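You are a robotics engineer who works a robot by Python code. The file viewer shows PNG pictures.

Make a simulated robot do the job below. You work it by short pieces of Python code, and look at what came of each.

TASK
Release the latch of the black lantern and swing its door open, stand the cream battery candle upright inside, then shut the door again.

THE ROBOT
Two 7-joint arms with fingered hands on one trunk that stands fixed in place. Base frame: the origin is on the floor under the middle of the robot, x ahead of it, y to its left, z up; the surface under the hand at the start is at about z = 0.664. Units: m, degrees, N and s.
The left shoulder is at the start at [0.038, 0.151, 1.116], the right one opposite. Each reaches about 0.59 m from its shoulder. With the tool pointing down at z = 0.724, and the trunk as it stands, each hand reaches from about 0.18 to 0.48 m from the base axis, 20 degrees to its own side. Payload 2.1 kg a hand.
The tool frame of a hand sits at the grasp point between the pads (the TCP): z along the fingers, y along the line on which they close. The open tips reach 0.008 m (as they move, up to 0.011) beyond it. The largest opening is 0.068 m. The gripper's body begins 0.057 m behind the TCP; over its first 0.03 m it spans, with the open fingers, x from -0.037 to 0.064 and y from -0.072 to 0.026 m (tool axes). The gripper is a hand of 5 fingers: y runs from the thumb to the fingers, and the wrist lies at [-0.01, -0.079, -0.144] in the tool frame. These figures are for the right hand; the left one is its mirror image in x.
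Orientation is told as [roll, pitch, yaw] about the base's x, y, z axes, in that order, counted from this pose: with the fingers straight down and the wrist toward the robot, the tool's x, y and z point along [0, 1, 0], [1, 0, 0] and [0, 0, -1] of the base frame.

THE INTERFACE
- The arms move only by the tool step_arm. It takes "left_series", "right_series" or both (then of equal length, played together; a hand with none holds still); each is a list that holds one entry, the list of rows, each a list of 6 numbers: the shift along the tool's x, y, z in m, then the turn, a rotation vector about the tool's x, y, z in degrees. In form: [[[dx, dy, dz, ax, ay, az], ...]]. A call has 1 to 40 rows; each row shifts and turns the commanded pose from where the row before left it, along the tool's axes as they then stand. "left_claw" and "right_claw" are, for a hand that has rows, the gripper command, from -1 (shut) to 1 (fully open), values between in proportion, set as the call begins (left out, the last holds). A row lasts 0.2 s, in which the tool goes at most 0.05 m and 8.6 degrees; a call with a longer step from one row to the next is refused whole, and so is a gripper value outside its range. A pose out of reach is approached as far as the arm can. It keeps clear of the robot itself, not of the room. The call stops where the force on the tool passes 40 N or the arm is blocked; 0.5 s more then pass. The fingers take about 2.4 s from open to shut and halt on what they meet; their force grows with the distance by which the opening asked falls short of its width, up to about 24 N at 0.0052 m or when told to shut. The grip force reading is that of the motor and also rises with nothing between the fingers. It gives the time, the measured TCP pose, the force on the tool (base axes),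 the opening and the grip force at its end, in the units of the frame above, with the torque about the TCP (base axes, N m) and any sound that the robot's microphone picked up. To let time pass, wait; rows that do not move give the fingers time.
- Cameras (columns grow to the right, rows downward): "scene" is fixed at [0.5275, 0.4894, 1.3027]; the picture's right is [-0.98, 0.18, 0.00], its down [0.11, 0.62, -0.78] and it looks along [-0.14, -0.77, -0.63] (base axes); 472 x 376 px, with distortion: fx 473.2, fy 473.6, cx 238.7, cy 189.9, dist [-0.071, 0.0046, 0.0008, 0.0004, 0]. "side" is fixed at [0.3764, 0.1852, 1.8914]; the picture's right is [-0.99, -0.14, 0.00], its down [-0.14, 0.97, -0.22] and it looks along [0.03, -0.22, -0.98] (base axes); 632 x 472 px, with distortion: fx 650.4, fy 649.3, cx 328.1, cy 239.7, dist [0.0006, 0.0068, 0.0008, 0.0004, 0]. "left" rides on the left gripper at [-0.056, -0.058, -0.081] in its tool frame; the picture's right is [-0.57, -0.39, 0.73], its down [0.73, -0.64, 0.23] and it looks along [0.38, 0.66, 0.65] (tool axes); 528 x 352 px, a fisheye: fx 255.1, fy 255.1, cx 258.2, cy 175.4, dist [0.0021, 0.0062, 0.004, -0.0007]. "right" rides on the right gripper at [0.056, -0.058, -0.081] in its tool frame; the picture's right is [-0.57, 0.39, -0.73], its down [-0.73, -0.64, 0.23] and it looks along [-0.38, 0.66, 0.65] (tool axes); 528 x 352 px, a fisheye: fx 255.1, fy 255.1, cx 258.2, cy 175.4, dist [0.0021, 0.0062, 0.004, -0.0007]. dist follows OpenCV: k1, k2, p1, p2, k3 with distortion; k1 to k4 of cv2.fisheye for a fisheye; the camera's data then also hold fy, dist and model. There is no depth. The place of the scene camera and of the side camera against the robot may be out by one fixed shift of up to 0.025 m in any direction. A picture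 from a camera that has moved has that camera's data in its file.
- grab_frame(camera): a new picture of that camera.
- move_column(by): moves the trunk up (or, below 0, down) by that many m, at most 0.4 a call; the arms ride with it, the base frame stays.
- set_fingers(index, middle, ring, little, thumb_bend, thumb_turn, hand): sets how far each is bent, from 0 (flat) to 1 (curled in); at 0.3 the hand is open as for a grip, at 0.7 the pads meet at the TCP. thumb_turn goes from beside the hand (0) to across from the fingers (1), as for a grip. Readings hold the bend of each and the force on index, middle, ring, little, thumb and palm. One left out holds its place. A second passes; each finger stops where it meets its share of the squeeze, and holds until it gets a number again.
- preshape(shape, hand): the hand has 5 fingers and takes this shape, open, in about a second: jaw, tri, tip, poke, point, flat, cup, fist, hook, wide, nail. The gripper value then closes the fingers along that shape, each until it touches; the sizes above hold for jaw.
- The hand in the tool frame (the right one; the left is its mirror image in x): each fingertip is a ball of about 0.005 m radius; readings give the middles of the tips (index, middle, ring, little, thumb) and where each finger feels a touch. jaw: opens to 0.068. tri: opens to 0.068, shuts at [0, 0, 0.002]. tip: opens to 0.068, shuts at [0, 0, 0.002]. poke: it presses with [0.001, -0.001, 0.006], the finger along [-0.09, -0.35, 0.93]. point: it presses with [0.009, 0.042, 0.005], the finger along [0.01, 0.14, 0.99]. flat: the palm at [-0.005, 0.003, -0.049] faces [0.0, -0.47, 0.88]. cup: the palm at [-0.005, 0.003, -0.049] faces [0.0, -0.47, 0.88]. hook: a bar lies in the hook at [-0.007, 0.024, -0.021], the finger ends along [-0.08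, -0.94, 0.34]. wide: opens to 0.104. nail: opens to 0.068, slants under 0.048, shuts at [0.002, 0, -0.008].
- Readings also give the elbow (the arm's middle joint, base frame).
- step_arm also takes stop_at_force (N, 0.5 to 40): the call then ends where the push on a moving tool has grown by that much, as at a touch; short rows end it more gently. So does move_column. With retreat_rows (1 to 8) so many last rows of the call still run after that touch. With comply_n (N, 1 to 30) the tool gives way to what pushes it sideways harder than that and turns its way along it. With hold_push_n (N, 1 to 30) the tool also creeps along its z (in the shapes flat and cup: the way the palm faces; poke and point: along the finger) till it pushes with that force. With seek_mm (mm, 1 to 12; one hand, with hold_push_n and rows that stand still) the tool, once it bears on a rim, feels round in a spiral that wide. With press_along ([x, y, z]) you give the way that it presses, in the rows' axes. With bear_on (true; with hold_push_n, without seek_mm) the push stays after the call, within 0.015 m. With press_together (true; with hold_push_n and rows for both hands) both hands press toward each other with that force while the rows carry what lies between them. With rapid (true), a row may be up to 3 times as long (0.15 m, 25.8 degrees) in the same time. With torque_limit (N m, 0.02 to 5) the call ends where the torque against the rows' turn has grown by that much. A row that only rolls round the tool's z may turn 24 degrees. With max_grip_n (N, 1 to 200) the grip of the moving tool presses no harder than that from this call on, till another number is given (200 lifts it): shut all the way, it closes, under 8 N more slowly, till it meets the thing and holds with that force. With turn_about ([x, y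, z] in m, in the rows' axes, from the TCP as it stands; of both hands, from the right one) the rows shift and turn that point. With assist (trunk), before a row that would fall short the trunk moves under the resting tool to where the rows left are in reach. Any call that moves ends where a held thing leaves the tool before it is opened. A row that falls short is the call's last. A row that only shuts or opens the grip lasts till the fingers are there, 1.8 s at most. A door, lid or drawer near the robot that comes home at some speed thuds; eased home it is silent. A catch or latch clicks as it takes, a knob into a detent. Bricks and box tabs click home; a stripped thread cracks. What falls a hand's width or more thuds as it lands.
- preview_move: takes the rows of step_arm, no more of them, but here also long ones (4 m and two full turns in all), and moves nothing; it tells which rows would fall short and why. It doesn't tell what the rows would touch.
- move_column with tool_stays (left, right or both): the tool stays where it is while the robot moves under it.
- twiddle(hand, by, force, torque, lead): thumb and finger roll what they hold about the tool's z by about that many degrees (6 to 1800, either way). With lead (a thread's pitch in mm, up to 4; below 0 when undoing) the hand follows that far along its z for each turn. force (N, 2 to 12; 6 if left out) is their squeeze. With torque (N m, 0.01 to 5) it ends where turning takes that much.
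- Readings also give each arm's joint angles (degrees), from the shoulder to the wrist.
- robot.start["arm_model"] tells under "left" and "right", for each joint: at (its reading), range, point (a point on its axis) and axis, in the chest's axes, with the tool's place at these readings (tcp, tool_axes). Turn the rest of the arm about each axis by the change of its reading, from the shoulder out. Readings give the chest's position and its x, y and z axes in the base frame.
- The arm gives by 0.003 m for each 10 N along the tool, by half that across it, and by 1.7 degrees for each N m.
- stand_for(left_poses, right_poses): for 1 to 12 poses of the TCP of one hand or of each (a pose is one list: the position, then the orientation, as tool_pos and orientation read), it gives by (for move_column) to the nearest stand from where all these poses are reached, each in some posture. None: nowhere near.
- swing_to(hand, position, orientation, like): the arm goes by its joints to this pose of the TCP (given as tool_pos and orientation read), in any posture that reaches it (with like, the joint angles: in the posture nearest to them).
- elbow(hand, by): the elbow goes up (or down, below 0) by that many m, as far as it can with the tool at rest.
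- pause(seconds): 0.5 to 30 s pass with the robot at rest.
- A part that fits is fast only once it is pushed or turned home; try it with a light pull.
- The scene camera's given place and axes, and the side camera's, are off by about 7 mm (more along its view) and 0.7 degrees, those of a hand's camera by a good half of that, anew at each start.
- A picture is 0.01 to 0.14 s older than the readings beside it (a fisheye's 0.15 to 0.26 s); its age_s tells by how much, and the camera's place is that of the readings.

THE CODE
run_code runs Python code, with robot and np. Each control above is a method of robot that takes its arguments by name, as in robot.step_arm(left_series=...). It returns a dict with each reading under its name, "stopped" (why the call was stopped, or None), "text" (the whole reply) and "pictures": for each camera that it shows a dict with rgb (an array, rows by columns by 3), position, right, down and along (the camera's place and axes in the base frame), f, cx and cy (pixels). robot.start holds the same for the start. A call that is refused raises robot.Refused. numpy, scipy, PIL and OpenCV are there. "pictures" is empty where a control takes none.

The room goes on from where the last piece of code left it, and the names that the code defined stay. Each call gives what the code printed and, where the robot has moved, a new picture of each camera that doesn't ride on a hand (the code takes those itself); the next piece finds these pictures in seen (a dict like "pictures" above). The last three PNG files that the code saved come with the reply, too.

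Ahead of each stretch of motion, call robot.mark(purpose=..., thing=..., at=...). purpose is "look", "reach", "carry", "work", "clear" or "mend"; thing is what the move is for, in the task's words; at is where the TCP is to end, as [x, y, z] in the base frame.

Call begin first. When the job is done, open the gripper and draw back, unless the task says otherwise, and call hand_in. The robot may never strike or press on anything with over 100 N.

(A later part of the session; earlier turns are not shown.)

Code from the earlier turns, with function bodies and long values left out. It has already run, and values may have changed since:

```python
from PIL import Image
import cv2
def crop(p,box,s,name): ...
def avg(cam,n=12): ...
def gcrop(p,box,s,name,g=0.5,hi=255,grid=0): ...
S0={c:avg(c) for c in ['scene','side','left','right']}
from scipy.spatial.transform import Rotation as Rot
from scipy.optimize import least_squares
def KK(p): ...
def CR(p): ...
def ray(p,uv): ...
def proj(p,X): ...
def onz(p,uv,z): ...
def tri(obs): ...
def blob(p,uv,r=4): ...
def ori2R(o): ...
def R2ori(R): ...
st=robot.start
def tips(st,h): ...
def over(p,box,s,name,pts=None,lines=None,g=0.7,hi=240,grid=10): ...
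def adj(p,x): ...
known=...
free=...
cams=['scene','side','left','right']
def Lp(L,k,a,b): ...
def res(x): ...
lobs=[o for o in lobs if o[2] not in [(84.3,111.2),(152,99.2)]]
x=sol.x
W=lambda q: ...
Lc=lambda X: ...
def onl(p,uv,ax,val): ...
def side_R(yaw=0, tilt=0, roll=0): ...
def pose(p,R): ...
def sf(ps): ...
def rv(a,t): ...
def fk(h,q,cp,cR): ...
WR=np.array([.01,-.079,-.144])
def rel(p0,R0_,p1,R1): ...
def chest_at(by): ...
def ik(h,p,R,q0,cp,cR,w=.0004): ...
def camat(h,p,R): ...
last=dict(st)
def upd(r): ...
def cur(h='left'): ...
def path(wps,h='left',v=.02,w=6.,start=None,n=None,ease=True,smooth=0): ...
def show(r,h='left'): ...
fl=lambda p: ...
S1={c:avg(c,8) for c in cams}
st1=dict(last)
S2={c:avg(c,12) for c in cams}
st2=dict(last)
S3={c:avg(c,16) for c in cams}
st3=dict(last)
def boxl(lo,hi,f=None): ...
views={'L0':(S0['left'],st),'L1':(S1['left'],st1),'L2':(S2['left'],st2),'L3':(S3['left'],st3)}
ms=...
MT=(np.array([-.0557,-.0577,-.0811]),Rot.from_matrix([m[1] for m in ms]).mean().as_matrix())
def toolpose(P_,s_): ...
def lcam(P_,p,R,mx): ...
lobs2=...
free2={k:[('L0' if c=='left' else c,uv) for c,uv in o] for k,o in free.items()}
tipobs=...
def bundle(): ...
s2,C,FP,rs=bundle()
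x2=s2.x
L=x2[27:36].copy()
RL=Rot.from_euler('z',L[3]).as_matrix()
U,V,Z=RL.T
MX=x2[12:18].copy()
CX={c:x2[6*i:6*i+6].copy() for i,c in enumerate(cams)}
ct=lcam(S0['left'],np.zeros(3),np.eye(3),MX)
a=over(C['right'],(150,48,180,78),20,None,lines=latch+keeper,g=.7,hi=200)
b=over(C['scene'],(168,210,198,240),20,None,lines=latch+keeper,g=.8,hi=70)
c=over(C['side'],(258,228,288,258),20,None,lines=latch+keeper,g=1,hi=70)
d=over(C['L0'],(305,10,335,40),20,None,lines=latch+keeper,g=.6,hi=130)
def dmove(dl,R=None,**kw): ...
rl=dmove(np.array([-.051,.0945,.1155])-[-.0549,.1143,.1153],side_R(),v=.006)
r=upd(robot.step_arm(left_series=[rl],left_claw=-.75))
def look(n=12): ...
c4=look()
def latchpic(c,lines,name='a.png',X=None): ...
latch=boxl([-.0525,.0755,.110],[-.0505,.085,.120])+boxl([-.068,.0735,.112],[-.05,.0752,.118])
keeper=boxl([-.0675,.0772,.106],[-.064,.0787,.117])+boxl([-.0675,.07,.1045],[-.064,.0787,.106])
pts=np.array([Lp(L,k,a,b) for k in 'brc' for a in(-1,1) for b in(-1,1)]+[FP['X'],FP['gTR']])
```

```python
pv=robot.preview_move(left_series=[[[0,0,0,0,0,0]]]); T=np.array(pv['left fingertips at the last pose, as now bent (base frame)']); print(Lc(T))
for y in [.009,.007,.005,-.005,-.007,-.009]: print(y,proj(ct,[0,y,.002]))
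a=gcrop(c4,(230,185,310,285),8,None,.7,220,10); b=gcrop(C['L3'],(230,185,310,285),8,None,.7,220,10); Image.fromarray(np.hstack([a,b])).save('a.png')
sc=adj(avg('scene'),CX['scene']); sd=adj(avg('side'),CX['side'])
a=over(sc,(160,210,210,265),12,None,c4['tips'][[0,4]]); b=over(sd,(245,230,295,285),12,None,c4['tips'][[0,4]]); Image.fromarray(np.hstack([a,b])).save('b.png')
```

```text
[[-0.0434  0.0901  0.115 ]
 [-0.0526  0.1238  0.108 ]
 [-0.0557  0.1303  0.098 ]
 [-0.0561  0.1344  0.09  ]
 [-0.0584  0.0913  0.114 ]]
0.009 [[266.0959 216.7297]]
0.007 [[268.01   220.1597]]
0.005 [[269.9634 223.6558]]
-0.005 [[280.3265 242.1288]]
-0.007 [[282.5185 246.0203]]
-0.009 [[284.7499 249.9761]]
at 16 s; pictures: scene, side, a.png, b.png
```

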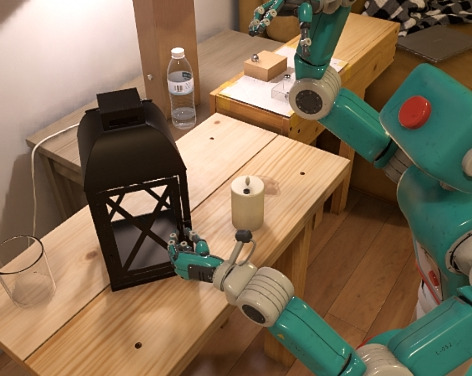

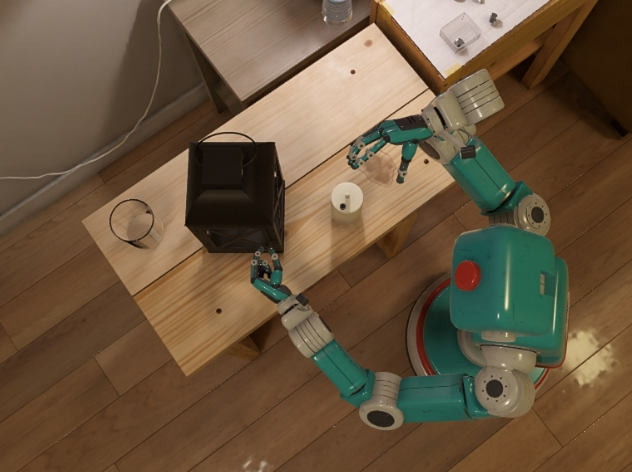

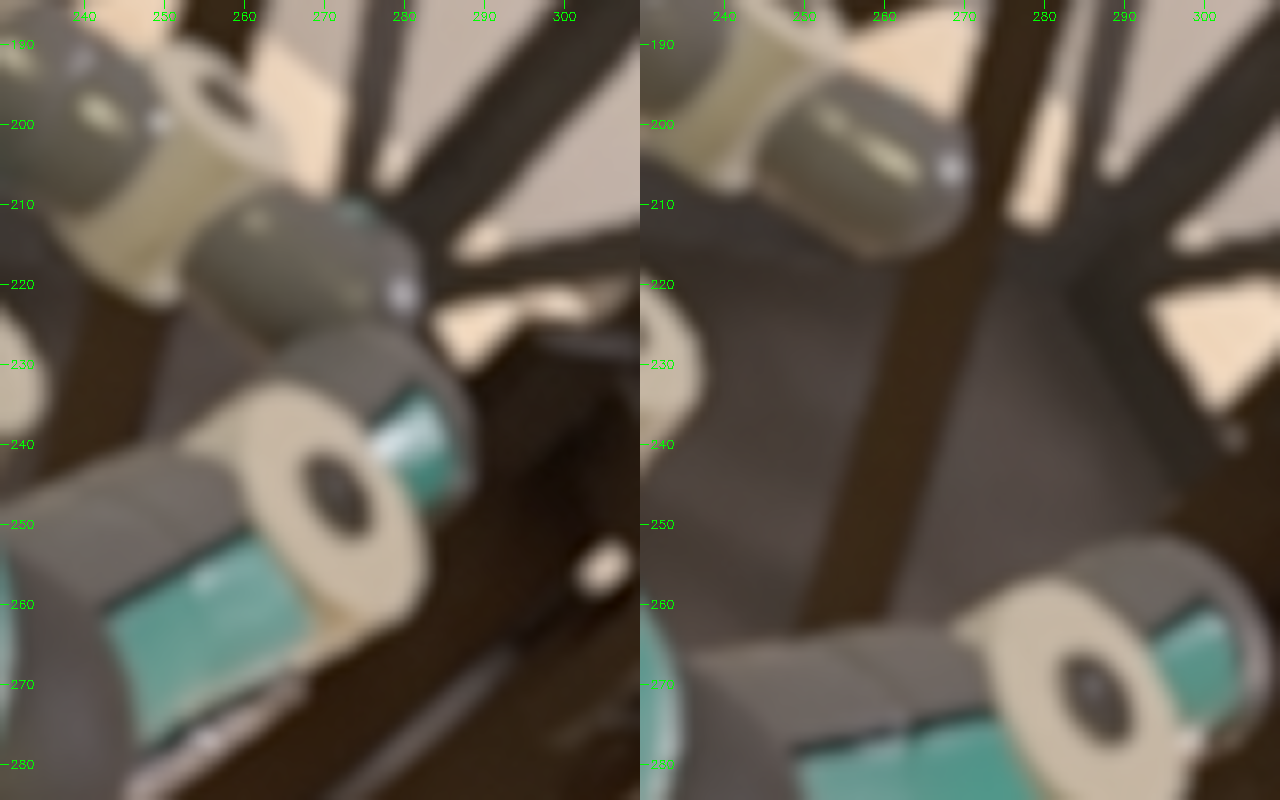

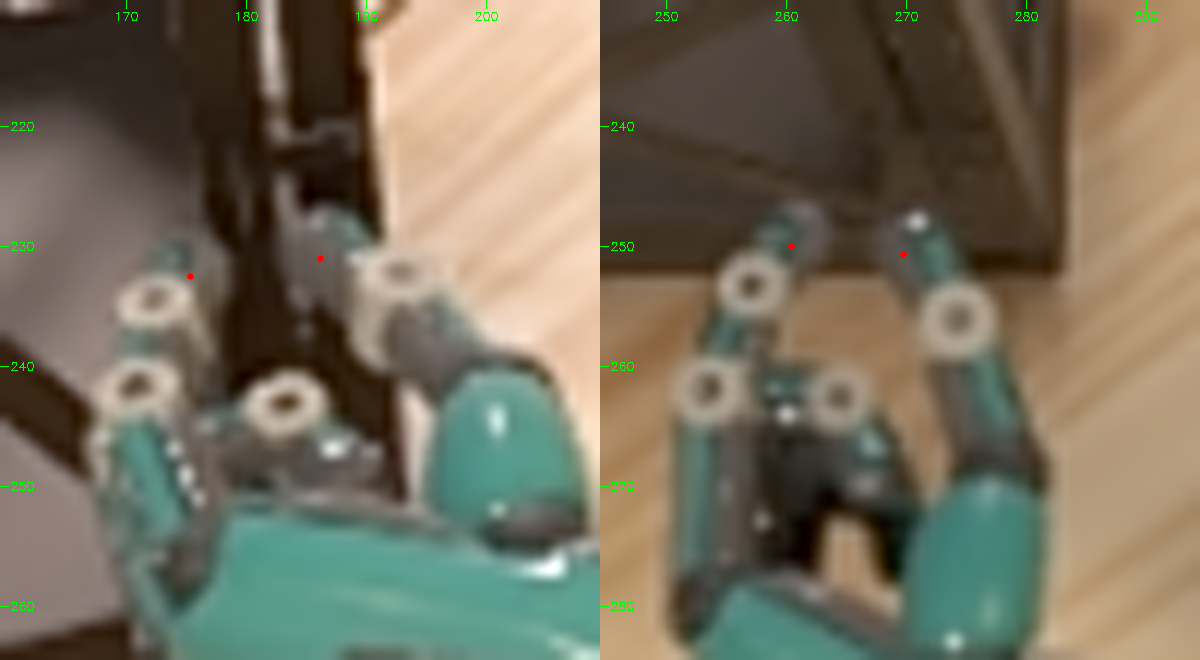

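```python
rl=dmove([-.0005,-.0092,.001],v=.003,ease=False)
r=upd(robot.step_arm(left_series=[rl],stop_at_force=3)); show(r)
c5=look(); latchpic(c5,latch+keeper,'a.png'); print(Lc(c5['tp']),Lc(c5['tips'][[0,4]]))
if r['stopped'] is None and max(r['left_finger forces'])<.8:
    r=upd(robot.step_arm(left_series=[[[0]*6]],left_claw=-1,max_grip_n=10)); show(r)
    c6=look(); latchpic(c6,latch+keeper,'b.png'); print(Lc(c6['tp']),Lc(c6['tips'][[0,4]]))
```

```text
stopped None | t 17.4
{'left_tool_pos': [0.5334, -0.0329, 0.7793], 'left_orientation': [-90.3, -0.1, 8.4], 'left_contact_force': [-1.2, 1.4, 0.0], 'left_ft_torque': [-0.03, 0.04, -0.03], 'left_width': 0.0079, 'left_finger_force': 0.1, 'left_shape': 'tip', 'left_bend': [0.65, 0.93, 0.95, 0.96, 0.66, 1.0], 'left_finger forces': [0.0, 0.0, 0.1, 0.1, 1.8, 0.1], 'left_fingertips': [[-0.0012, 0.009, 0.003], [0.006, -0.0021, -0.0313], [0.0161, -0.0054, -0.0363], [0.0243, -0.0058, -0.0411], [-0.0001, -0.0087, 0.0022]], 'left_touch': [None, None, None, None, [-0.0028, -0.0116, 0.0078]], 'left_joint angles': [76.3, 14.2, -31.7, 87.2, 53.7, -37.9, 82.7], 'left_elbow': [0.2847, 0.1919, 0.6622], "left joints allow a turn about the tool's z of": [20.0, -90.0], 'trunk travel left (down, up)': [-0.006, 0.898], 'chest position': [0.08, -0.0007, 0.7675], 'chest axes': [[0.9412, 0.0002, -0.3379], [-0.0001, 1.0, 0.0003], [0.3379, -0.0003, 0.9412]]}
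[-0.051   0.0846  0.1158] [[-0.042   0.0816  0.117 ]
 [-0.0597  0.0824  0.1159]]
at 17 s; pictures: scene, side, a.png
```

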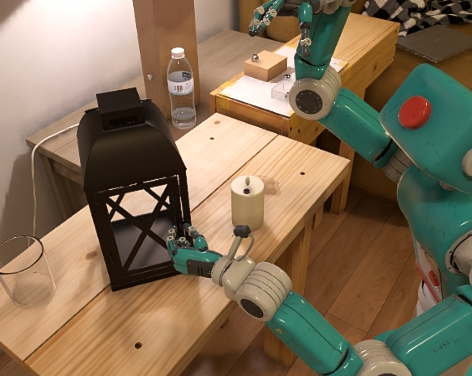

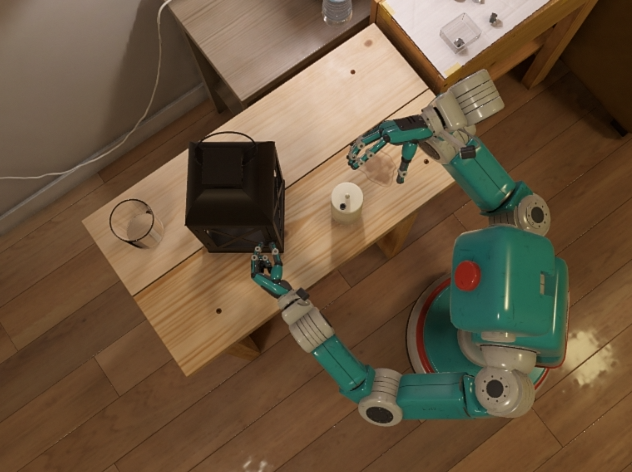

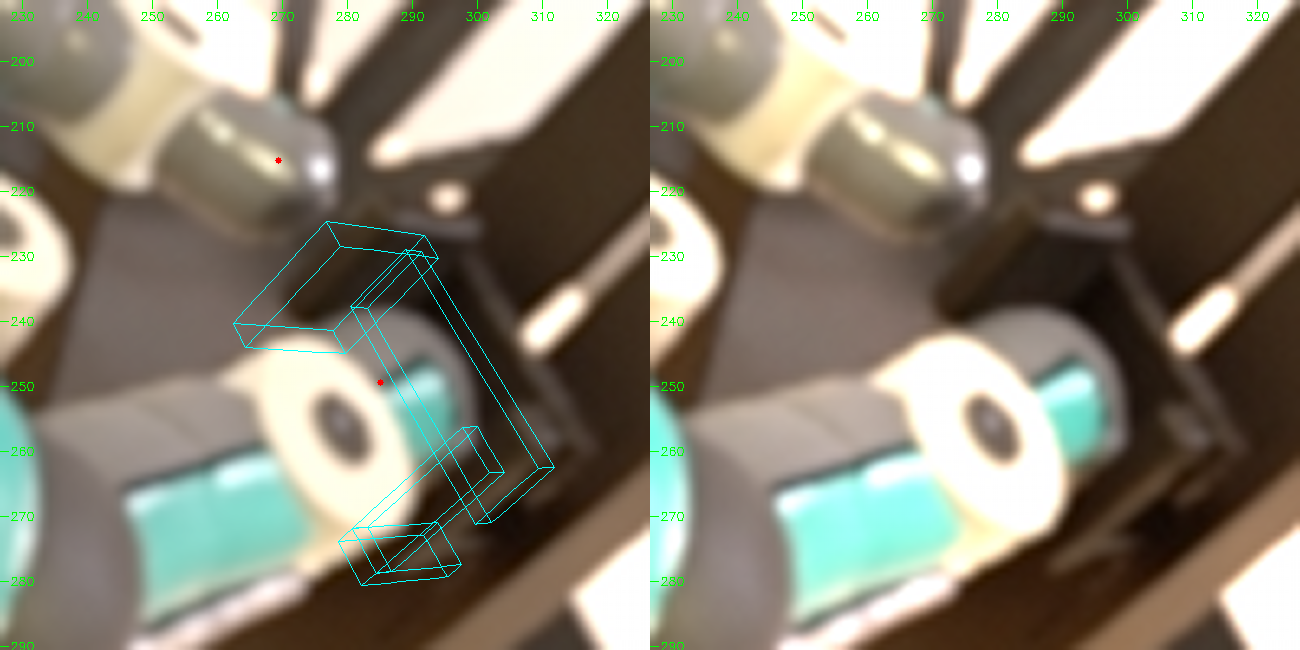

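```python
def shift(Pa,Pb,box):
    f=lambda P_:(np.clip(P_['f32'].mean(2)[box[1]:box[3],box[0]:box[2]],1,255)).astype(np.float32)
    M=np.eye(2,3,dtype=np.float32)
    cc,M=cv2.findTransformECC(f(Pa),f(Pb),M,cv2.MOTION_TRANSLATION,(3,100,1e-6),None,3); return M[:,2].round(2),round(cc,3)
sc5=adj(avg('scene'),CX['scene']); sd5=adj(avg('side'),CX['side'])
def lshift(sa,sb,da,db):
    for n,b in [('cap',(90,80,150,115)),('baseHinge',(100,278,128,300)),('roofLatch',(172,155,196,180))]: print('scene',n,shift(sa,sb,b))
    for n,b in [('roof far hinge',(178,132,200,155)),('roof far latch',(262,130,286,155)),('base hinge',(198,240,222,260)),('roof hinge',(176,214,196,234))]: print('side',n,shift(da,db,b))
lshift(sc,sc5,sd,sd5)
a=over(sc5,(160,205,210,260),12,None,c5['tips'][[0,4]]); b=over(sd5,(245,225,295,280),12,None,c5['tips'][[0,4]]); Image.fromarray(np.hstack([a,b])).save('b.png')
over(c5,(0,0,528,352),2,'a.png',pts,g=.6,grid=20);
```

```text
scene cap (array([-0.28, -0.17], dtype=float32), 0.992)
scene baseHinge (array([ 0.17, -0.11], dtype=float32), 0.997)
scene roofLatch (array([-0.19, -0.3 ], dtype=float32), 0.994)
side roof far hinge (array([-0.13,  0.02], dtype=float32), 0.996)
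side roof far latch (array([-0.35, -0.63], dtype=float32), 0.992)
side base hinge (array([ 0.24, -0.08], dtype=float32), 0.997)
side roof hinge (array([-0.03, -0.31], dtype=float32), 0.993)
at 17 s; pictures: b.png, a.png
```

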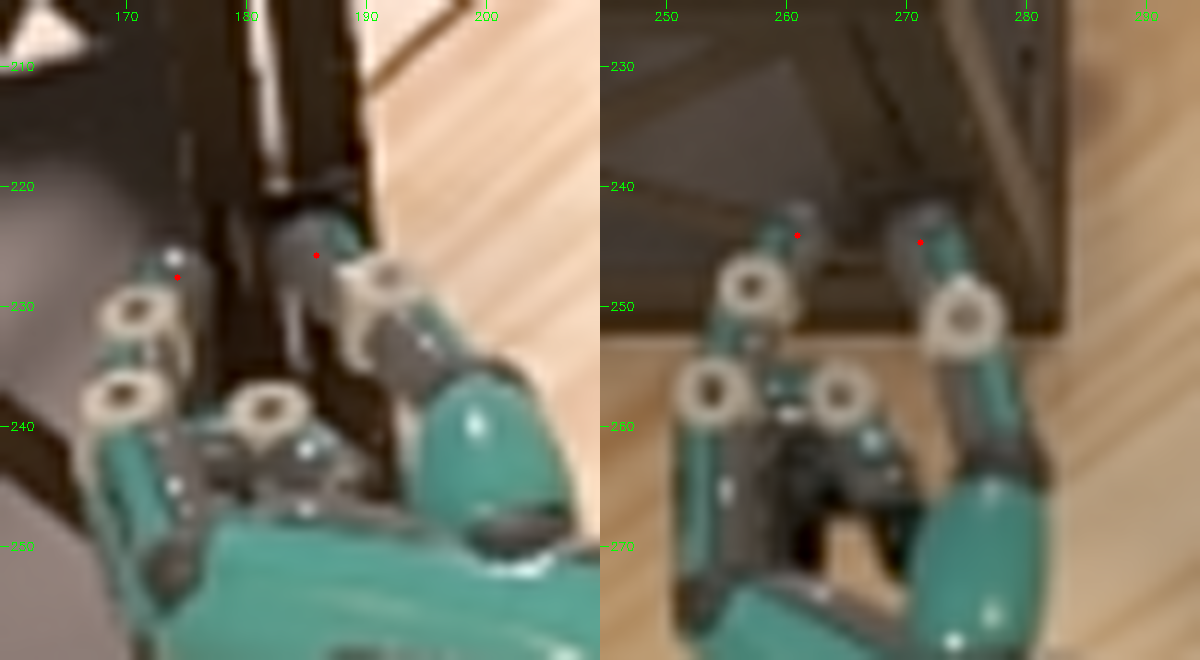

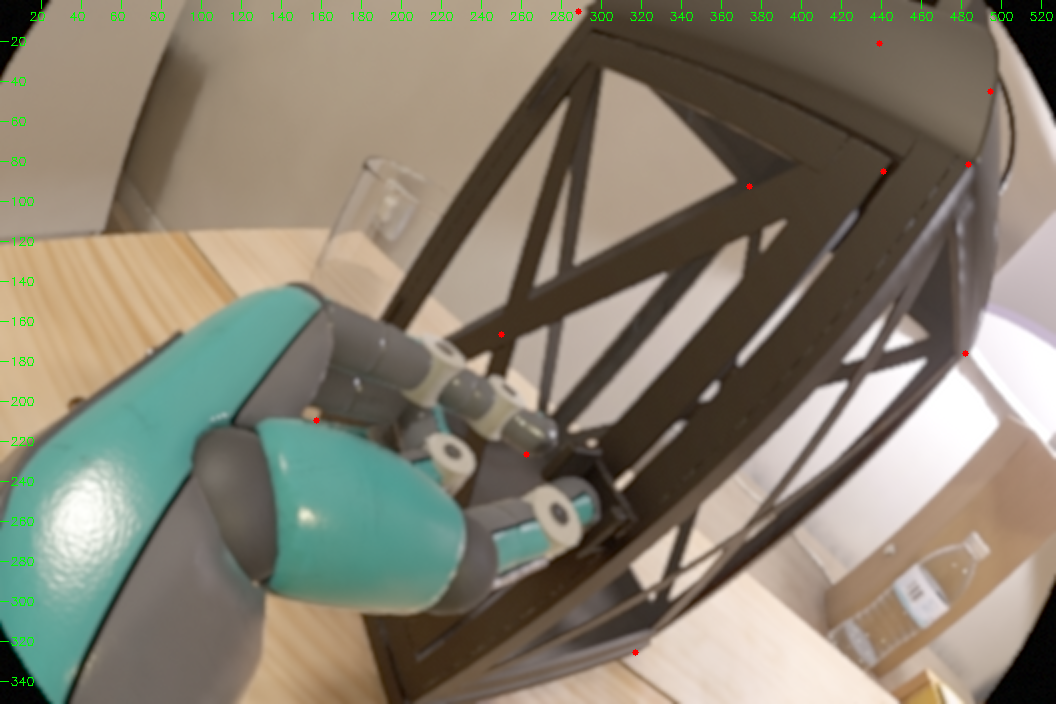

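```python
r=upd(robot.step_arm(left_series=[[[0,0,0,0,0,0],[-.0005,0.0001,.001,0,0,0],[-.0005,0.0001,.001,0,0,0]]],left_claw=-.87)); show(r)
c6=look(); latchpic(c6,latch+keeper,'a.png'); print(Lc(c6['tp']),Lc(c6['tips'][[0,4]]))
r=upd(robot.step_arm(left_series=[[[0]*6]],left_claw=-1,max_grip_n=8)); show(r)
c7=look(); latchpic(c7,latch+keeper,'b.png'); print(Lc(c7['tp']),Lc(c7['tips'][[0,4]]))
sc7=adj(avg('scene'),CX['scene']); sd7=adj(avg('side'),CX['side']); lshift(sc,sc7,sd,sd7)
```

```text
stopped None | t 18.5
{'left_tool_pos': [0.5333, -0.0345, 0.7791], 'left_orientation': [-90.1, 0.0, 8.4], 'left_contact_force': [-0.9, 1.7, -0.1], 'left_ft_torque': [0.02, 0.01, 0.0], 'left_width': 0.0059, 'left_finger_force': 8.0, 'left_shape': 'tip', 'left_bend': [0.71, 0.97, 0.99, 1.0, 0.68, 1.0], 'left_finger forces': [6.9, 0.1, 0.0, 0.0, 8.5, 0.0], 'left_fingertips': [[-0.0014, 0.0025, 0.0009], [0.0061, -0.0021, -0.0357], [0.0165, -0.005, -0.0402], [0.0241, -0.005, -0.0444], [0.0, -0.0048, 0.0011]], 'left_touch': [[-0.0028, 0.0004, 0.0016], None, None, None, [-0.0002, -0.0024, 0.0023]], 'left_joint angles': [76.5, 13.8, -31.8, 87.0, 53.3, -38.0, 83.0], 'left_elbow': [0.2868, 0.1912, 0.6617], "left joints allow a turn about the tool's z of": [20.0, -90.0], 'trunk travel left (down, up)': [-0.006, 0.898], 'chest position': [0.0802, -0.0008, 0.7674], 'chest axes': [[0.9411, 0.0001, -0.3382], [0.0, 1.0, 0.0005], [0.3382, -0.0004, 0.9411]]}
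[-0.0505  0.0826  0.1163] [[-0.0481  0.0817  0.1177]
 [-0.0553  0.0815  0.1163]]
stopped None | t 18.9
{'left_tool_pos': [0.5345, -0.0353, 0.7794], 'left_orientation': [-90.2, -0.1, 8.3], 'left_contact_force': [-0.5, 1.3, 0.0], 'left_mean force': [-0.7, 0.75, -0.29], 'left_ft_torque': [0.02, 0.0, -0.03], 'left_width': 0.006, 'left_finger_force': 8.0, 'left_shape': 'tip', 'left_bend': [0.71, 1.0, 1.0, 1.0, 0.68, 1.0], 'left_finger forces': [5.2, 0.0, 0.0, 0.1, 7.0, 0.0], 'left_fingertips': [[-0.0033, 0.0043, 0.001], [0.0059, -0.0022, -0.0375], [0.0161, -0.0039, -0.0421], [0.0235, -0.0044, -0.046], [0.0, -0.0048, 0.0011]], 'left_touch': [[-0.0029, 0.0011, 0.0012], None, None, None, [-0.0013, -0.0029, 0.0023]], 'left_joint angles': [76.6, 13.6, -31.8, 86.8, 53.2, -37.9, 82.9], 'left_elbow': [0.2844, 0.1903, 0.6617], "left joints allow a turn about the tool's z of": [20.0, -90.0], 'trunk travel left (down, up)': [-0.006, 0.898], 'chest position': [0.0801, -0.0008, 0.7674], 'chest axes': [[0.9411, 0.0001, -0.3381], [0.0, 1.0, 0.0004], [0.3381, -0.0003, 0.9411]]}
[-0.0501  0.0823  0.1168] [[-0.0458  0.0814  0.1201]
 [-0.0549  0.0813  0.1168]]
scene cap (array([-1.43, -1.07], dtype=float32), 0.985)
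scene baseHinge (array([-0.3 , -0.65], dtype=float32), 0.972)
scene roofLatch (array([-1.83, -1.63], dtype=float32), 0.999)
side roof far hinge (array([-0.72,  0.19], dtype=float32), 0.963)
side roof far latch (array([-1.04, -2.05], dtype=float32), 0.999)
side base hinge (array([-0.  , -0.49], dtype=float32), 0.984)
side roof hinge (array([-1.  , -1.85], dtype=float32), 1.0)
at 19 s; pictures: scene, side, a.png, b.png
```

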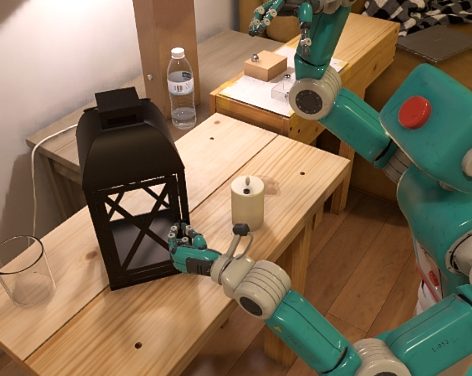

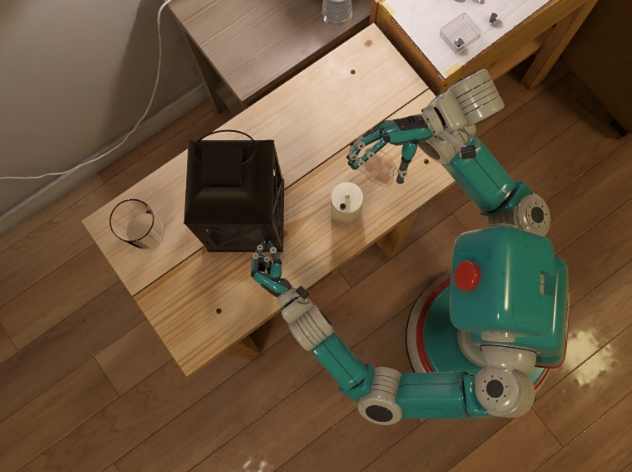

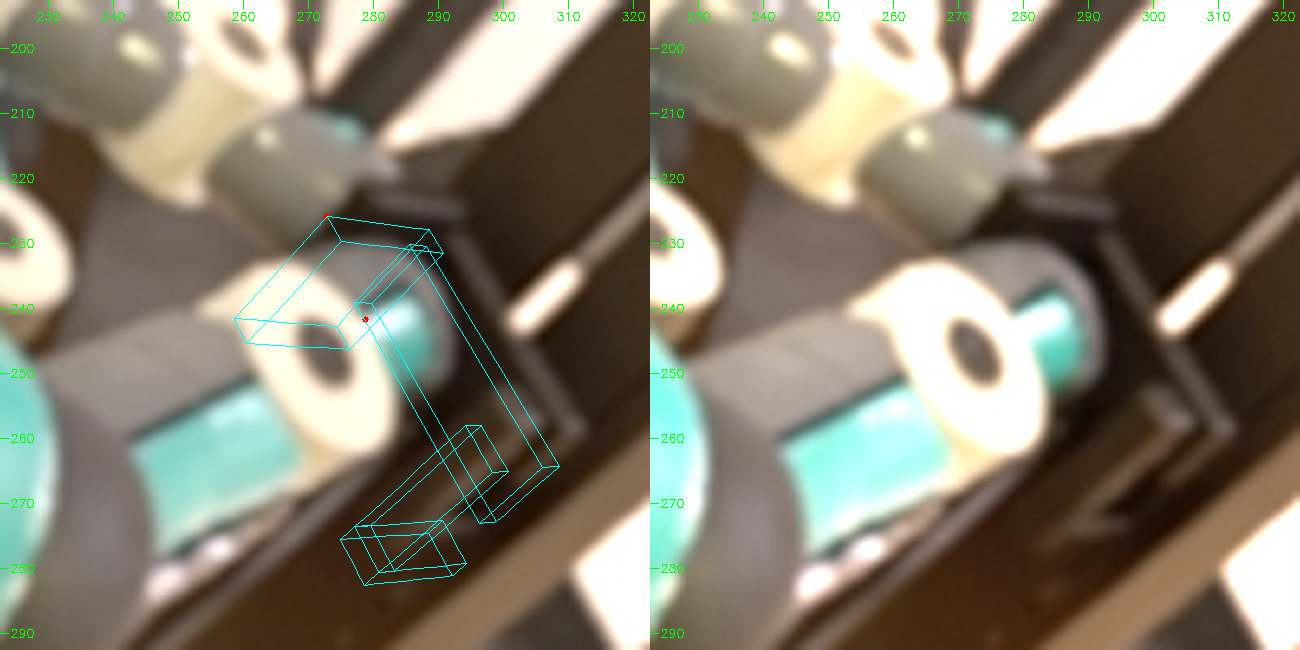

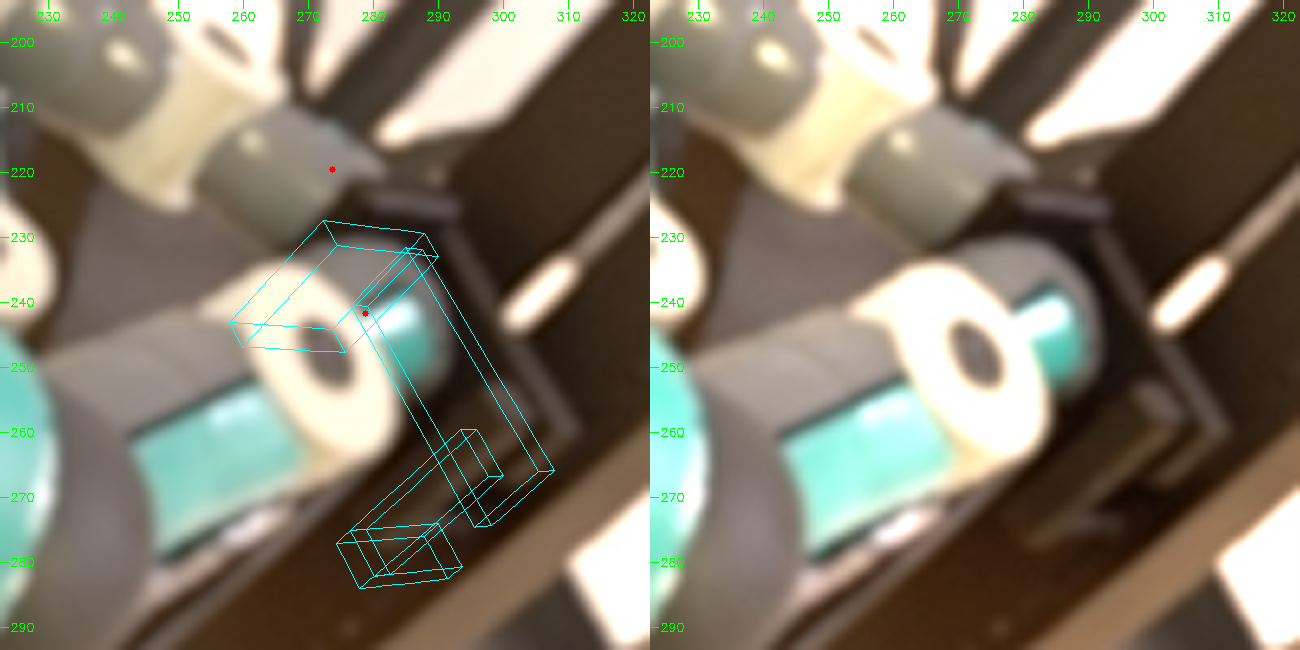

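```python
rows=[[.0008,-.0005,-.0015,0,0,-3]]+[[0,0,0,0,0,-6]]*9+[[0,0,0,0,0,-3]]
print(robot.preview_move(left_series=[rows])['text'])
robot.mark(purpose='work',thing='latch of the black lantern',at=fl(cur()[0]+.0015*V))
r=upd(robot.step_arm(left_series=[rows],turn_about=[-.001,-.0008,0])); show(r)
def latchW(ang=0,door=0,off=(0,0,0)):
    piv=np.array([-.0515,0,.115]); H=np.array([.058,.071,0])
    def f(q):
        q=piv+rv(np.array([0,1.,0]),np.radians(ang))@(np.array(q)-piv); q=H+rv(np.array([0,0,1.]),-np.radians(door))@(q-H); return W(q+off)
    return f
def latchL(ang=0,door=0,off=(0,0,0)):
    f=latchW(ang,door,off); return boxl([-.0525,.0755,.110],[-.0505,.085,.120],f)+boxl([-.068,.0735,.112],[-.05,.0752,.118],f)
c8=look(); latchpic(c8,latchL(60)+keeper,'b.png'); print(Lc(c8['tp']),Lc(c8['tips'][[0,4]]))
over(c8,(0,0,528,352),2,'a.png',pts,g=.6,grid=20)
sc8=adj(avg('scene'),CX['scene']); sd8=adj(avg('side'),CX['side']); lshift(sc,sc8,sd,sd8)
```

```text
every row is in reach
left fingertips at the last pose, as now bent (base frame): [[0.538, -0.035, 0.776], [0.521, 0.002, 0.777], [0.511, 0.005, 0.774], [0.504, 0.008, 0.77], [0.531, -0.036, 0.783]]
stopped None | t 21.6
{'left_tool_pos': [0.531, -0.0345, 0.7778], 'left_orientation': [-89.4, 60.1, 8.8], 'left_contact_force': [-1.9, -0.6, 0.5], 'left_ft_torque': [0.0, 0.0, -0.01], 'left_width': 0.0055, 'left_finger_force': 7.9, 'left_shape': 'tip', 'left_bend': [0.71, 1.0, 1.0, 1.0, 0.68, 1.0], 'left_finger forces': [5.2, 0.0, 0.0, 0.0, 7.6, 0.0], 'left_fingertips': [[-0.0027, 0.0033, 0.001], [0.0059, -0.0022, -0.0375], [0.0162, -0.0023, -0.0429], [0.0235, -0.0044, -0.046], [-0.0007, -0.0052, 0.0005]], 'left_touch': [[-0.0013, 0.0009, 0.0012], None, None, None, [-0.0014, -0.0033, 0.0021]], 'left_joint angles': [95.0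, 9.6, -30.9, 67.9, 69.5, -77.0, 122.3], 'left_elbow': [0.3116, 0.175, 0.7264], "left joints allow a turn about the tool's z of": [80.0, -30.0], 'trunk travel left (down, up)': [-0.006, 0.898], 'chest position': [0.0803, -0.0008, 0.7668], 'chest axes': [[0.941, 0.0002, -0.3383], [0.0, 1.0, 0.0007], [0.3383, -0.0006, 0.941]]}
[-0.0528  0.0833  0.1156] [[-0.0488  0.0823  0.1141]
 [-0.0548  0.0828  0.1204]]
scene cap (array([-1.43, -0.6 ], dtype=float32), 0.987)
scene baseHinge (array([-0.77, -0.44], dtype=float32), 0.975)
scene roofLatch (array([-1.76, -0.79], dtype=float32), 0.998)
side roof far hinge (array([-0.77,  0.18], dtype=float32), 0.971)
side roof far latch (array([-1.24, -1.46], dtype=float32), 0.966)
side base hinge (array([-0.18, -0.5 ], dtype=float32), 0.985)
side roof hinge (array([-1.07, -1.48], dtype=float32), 0.981)
at 22 s; pictures: scene, side, b.png, a.png
```

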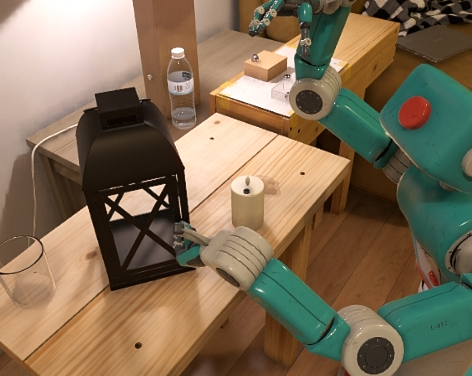

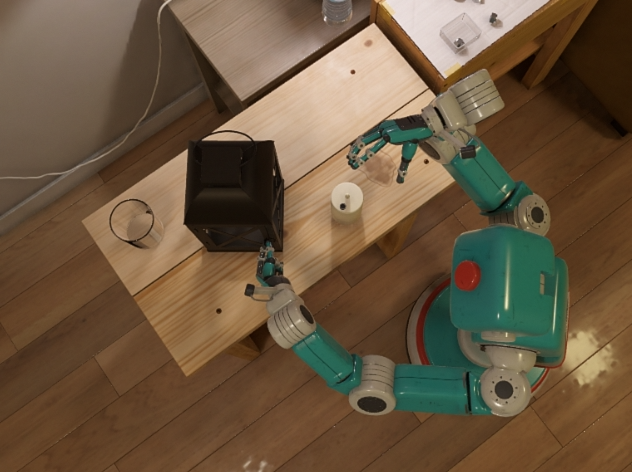

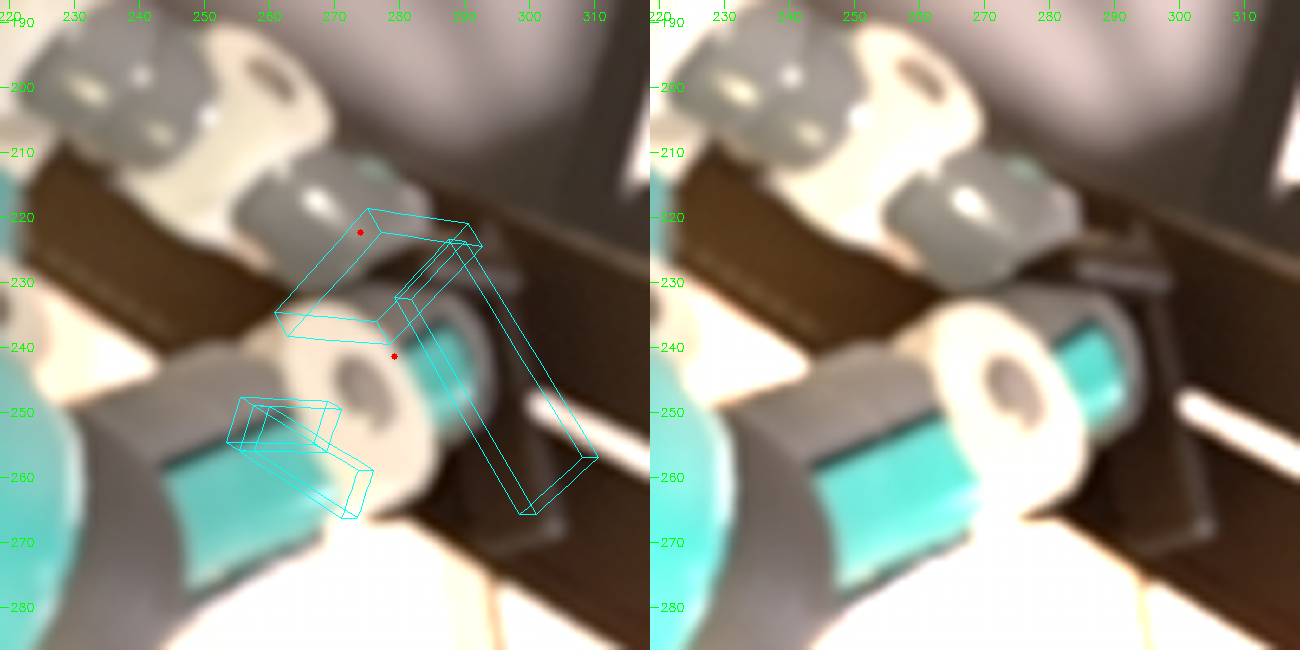

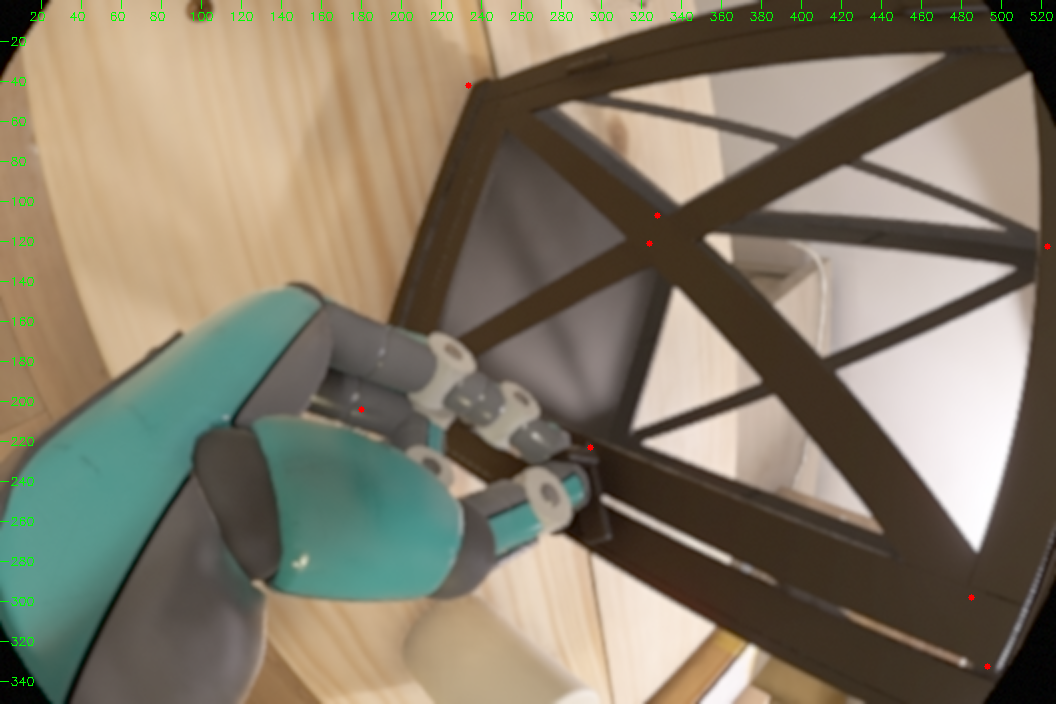

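```python
HG=W([.0585,.0705,0])
def arc(p0,R0_,angs,yaws,extra=np.zeros(3)):
    return [(HG+rv(Z,-np.radians(a))@(p0+extra-HG), rv(Z,-np.radians(y))@R0_) for a,y in zip(angs,yaws)]
pS,RS=cur()
wp=arc(pS,RS,[2,4,6,8],[1.2,2.5,3.8,5],-.001*U)
rows=path(wp,v=.004)
robot.mark(purpose='work',thing='door of the black lantern',at=fl(wp[-1][0]))
r=upd(robot.step_arm(left_series=[rows],stop_at_force=4)); show(r)
c9=look(); latchpic(c9,latchL(50,8)+keeper,'b.png',c9['tp']); print(Lc(c9['tp']),Lc(c9['tips'][[0,4]]))
over(c9,(0,0,528,352),2,'a.png',pts,g=.6,grid=20)
sc9=adj(avg('scene'),CX['scene']); sd9=adj(avg('side'),CX['side']); lshift(sc,sc9,sd,sd9)
```

```text
stopped None | t 23.2
{'left_tool_pos': [0.5314, -0.0189, 0.7791], 'left_orientation': [-89.8, 59.6, 3.8], 'left_contact_force': [-1.5, -0.5, 0.5], 'left_ft_torque': [-0.03, 0.01, -0.01], 'left_width': 0.0057, 'left_finger_force': 7.8, 'left_shape': 'tip', 'left_bend': [0.71, 1.0, 1.0, 1.0, 0.68, 1.0], 'left_finger forces': [5.6, 0.0, 0.1, 0.1, 7.8, 0.0], 'left_fingertips': [[-0.0027, 0.0033, 0.001], [0.0059, -0.0022, -0.0375], [0.0162, -0.0023, -0.0429], [0.0235, -0.0044, -0.046], [-0.0007, -0.0052, 0.0005]], 'left_touch': [[-0.0026, 0.0012, 0.0012], None, None, None, [-0.0016, -0.0035, 0.0022]], 'left_joint angles': [96.3, 10.6, -28.7, 62.3, 74.6, -79.7, 113.0], 'left_elbow': [0.3105, 0.1798, 0.7342], "left joints allow a turn about the tool's z of": [80.0, -20.0], 'trunk travel left (down, up)': [-0.006, 0.898], 'chest position': [0.0803, -0.0008, 0.7668], 'chest axes': [[0.9411, 0.0002, -0.3383], [0.0, 1.0, 0.0006], [0.3383, -0.0006, 0.9411]]}
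[-0.0507  0.0981  0.1163] [[-0.0468  0.0967  0.1148]
 [-0.0528  0.0977  0.1211]]
scene cap (array([-1.46, -0.58], dtype=float32), 0.985)
scene baseHinge (array([-0.87, -0.33], dtype=float32), 0.978)
scene roofLatch (array([-1.86, -1.02], dtype=float32), 0.976)
side roof far hinge (array([-0.76,  0.18], dtype=float32), 0.97)
side roof far latch (array([-1.24, -1.41], dtype=float32), 0.969)
side base hinge (array([-0.15, -0.5 ], dtype=float32), 0.977)
side roof hinge (array([-1.14, -1.5 ], dtype=float32), 0.979)
at 23 s; pictures: scene, side, b.png, a.png
```

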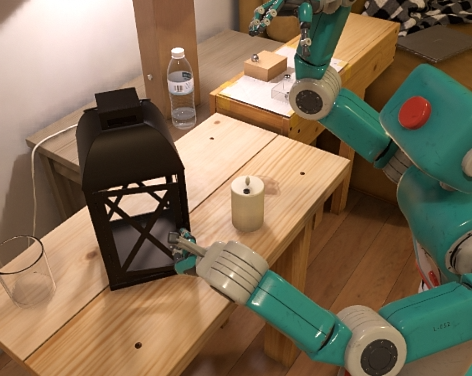

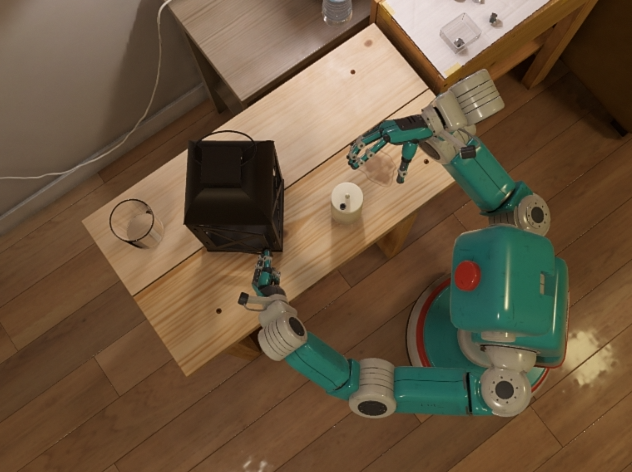

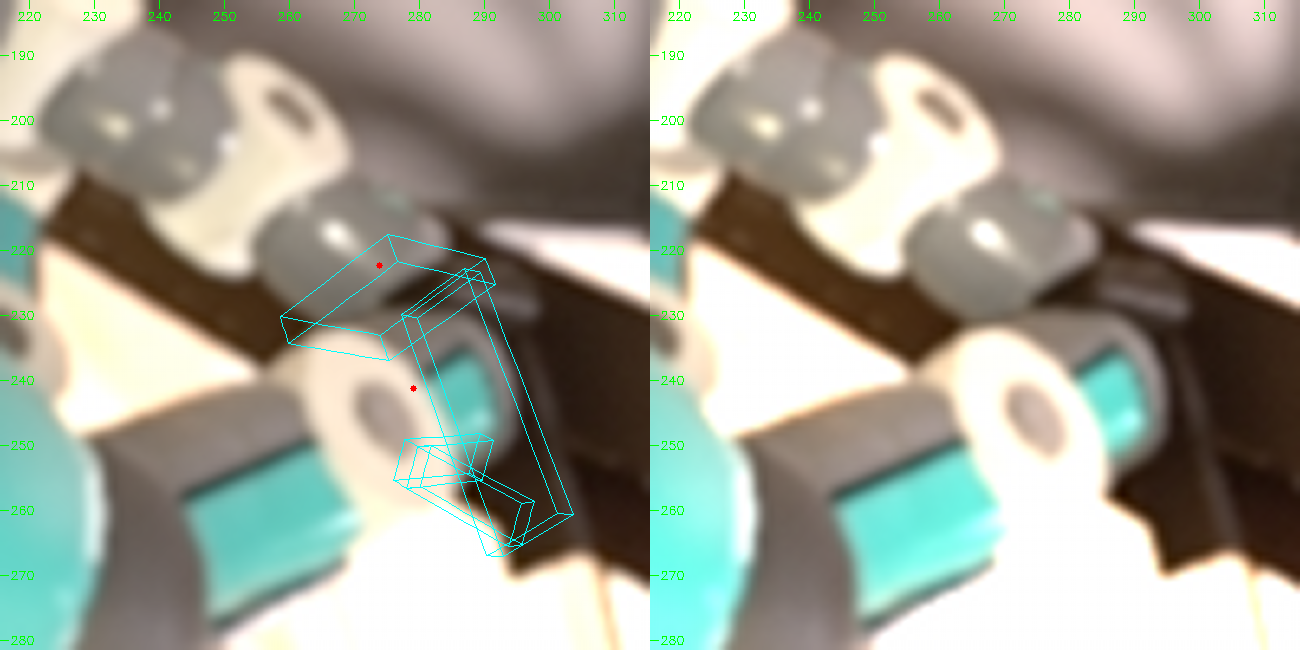

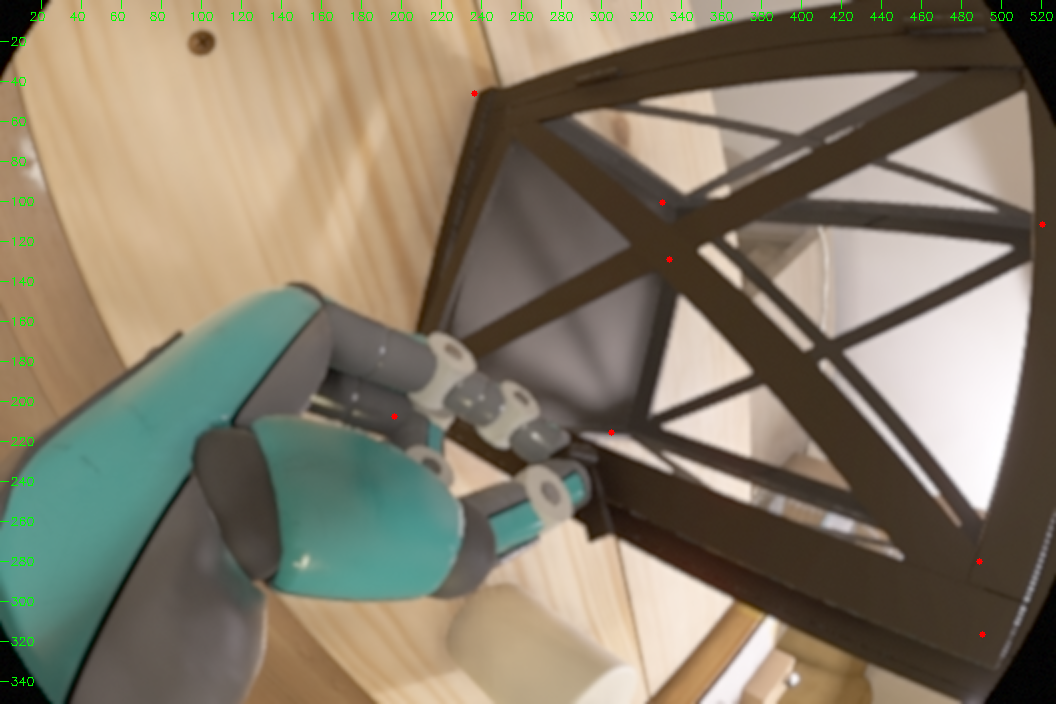

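```python
def chest(): return np.array(last['chest position']),np.array(last['chest axes']).T
SH=chest()[0]+chest()[1]@np.array([.0164,.1517,0])
HG=W([.0595,.0695,0])
pS,RS=cur()
angs=np.linspace(4,34,9); yaws=[2,4,5.5,6.5,7,7,6.5,5.5,4.5]
wp=arc(pS,RS,angs,yaws,-.0005*U)
print([round(np.linalg.norm(p+R@WR-SH),3) for p,R in wp], Lc(wp[-1][0]))
rows=path(wp,v=.007); print(len(rows),robot.preview_move(left_series=[rows])['text'][:200])
q=last['left_joint angles']
def chk(wps,q,w=.0004):
    for p,R in wps:
        q,e,ea,P_=ik('left',p,R,q,*chest(),w=w); print(Lc(p),q.round(),round(e,4),'elb',P_[3],'d',round(np.linalg.norm(P_[5]-P_[1]),3))
    return q
q=chk(wp[-1:],q)
wp2=[(W([-.017,.17,.116]),side_R(-5,0,55)),(W([-.05,.165,.112]),side_R(15,0,25)),(W([-.06,.135,.11]),side_R(35,0,5)),(W([-.035,.115,.11]),side_R(42,0,0)),(W([.0,.145,.11]),side_R(40,0,0)),(W([.06,.155,.11]),side_R(30,0,0))]
q=chk(wp2,q)
r2=path(wp2,start=wp[-1],v=.015,w=7); print(len(r2),robot.preview_move(left_series=[rows+r2])['text'][:400])
```

```text
[np.float64(0.393), np.float64(0.399), np.float64(0.404), np.float64(0.409), np.float64(0.414), np.float64(0.417), np.float64(0.42), np.float64(0.422), np.float64(0.425)] [-0.0163  0.1554  0.1161]
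11 left hand would fall short: row 10 (row 10: the arm is stretched; short by 0.004 m and 0.0 degrees; no clear posture reaches the last pose from here; it does with the tool turned by [4.0, 0.0, 15.0] d
[-0.0163  0.1554  0.1161] [115.   8. -26.  14.  81. -84.  78.] 0.0007 elb [0.3108 0.1696 0.8033] d 0.423
[-0.017  0.17   0.116] [118.   8. -21.   2.  80. -80.  69.] 0.0099 elb [0.3073 0.1704 0.8182] d 0.421
[-0.05   0.165  0.112] [121.   5. -11.   2.  61. -71.  51.] 0.0567 elb [0.3042 0.1636 0.8303] d 0.421
[-0.06   0.135  0.11 ] [128. -17.  -3.   2.  -1. -58.  98.] 0.0985 elb [0.2855 0.0856 0.8514] d 0.421
[-0.035  0.115  0.11 ] [ 61. -13. -19.  99. -25. -56. 107.] 0.0 elb [0.2534 0.0922 0.6196] d 0.312
[0.    0.145 0.11 ] [ 66.  -6. -14.  92. -12. -50. 104.] 0.0 elb [0.27   0.1224 0.6302] d 0.329
[0.06  0.155 0.11 ] [ 82.   4. -17.  61.  18. -31.  91.] 0.0 elb [0.3003 0.1579 0.6808] d 0.387
21 left hand would fall short: row 10 (row 10: the arm is stretched; short by 0.004 m and 0.0 degrees; another posture of the arm reaches the last pose; with assist the robot looks for a place from which the rows are in reach)
left fingertips at the last pose, as now bent (base frame): [[0.636, 0.054, 0.775], [0.608, 0.081, 0.766], [0.604, 0.085, 0.756], [0.602, 0.086, 0.748], [0.63, 0.049, 0.773]]
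at 23 s; pictures: scene, side
```

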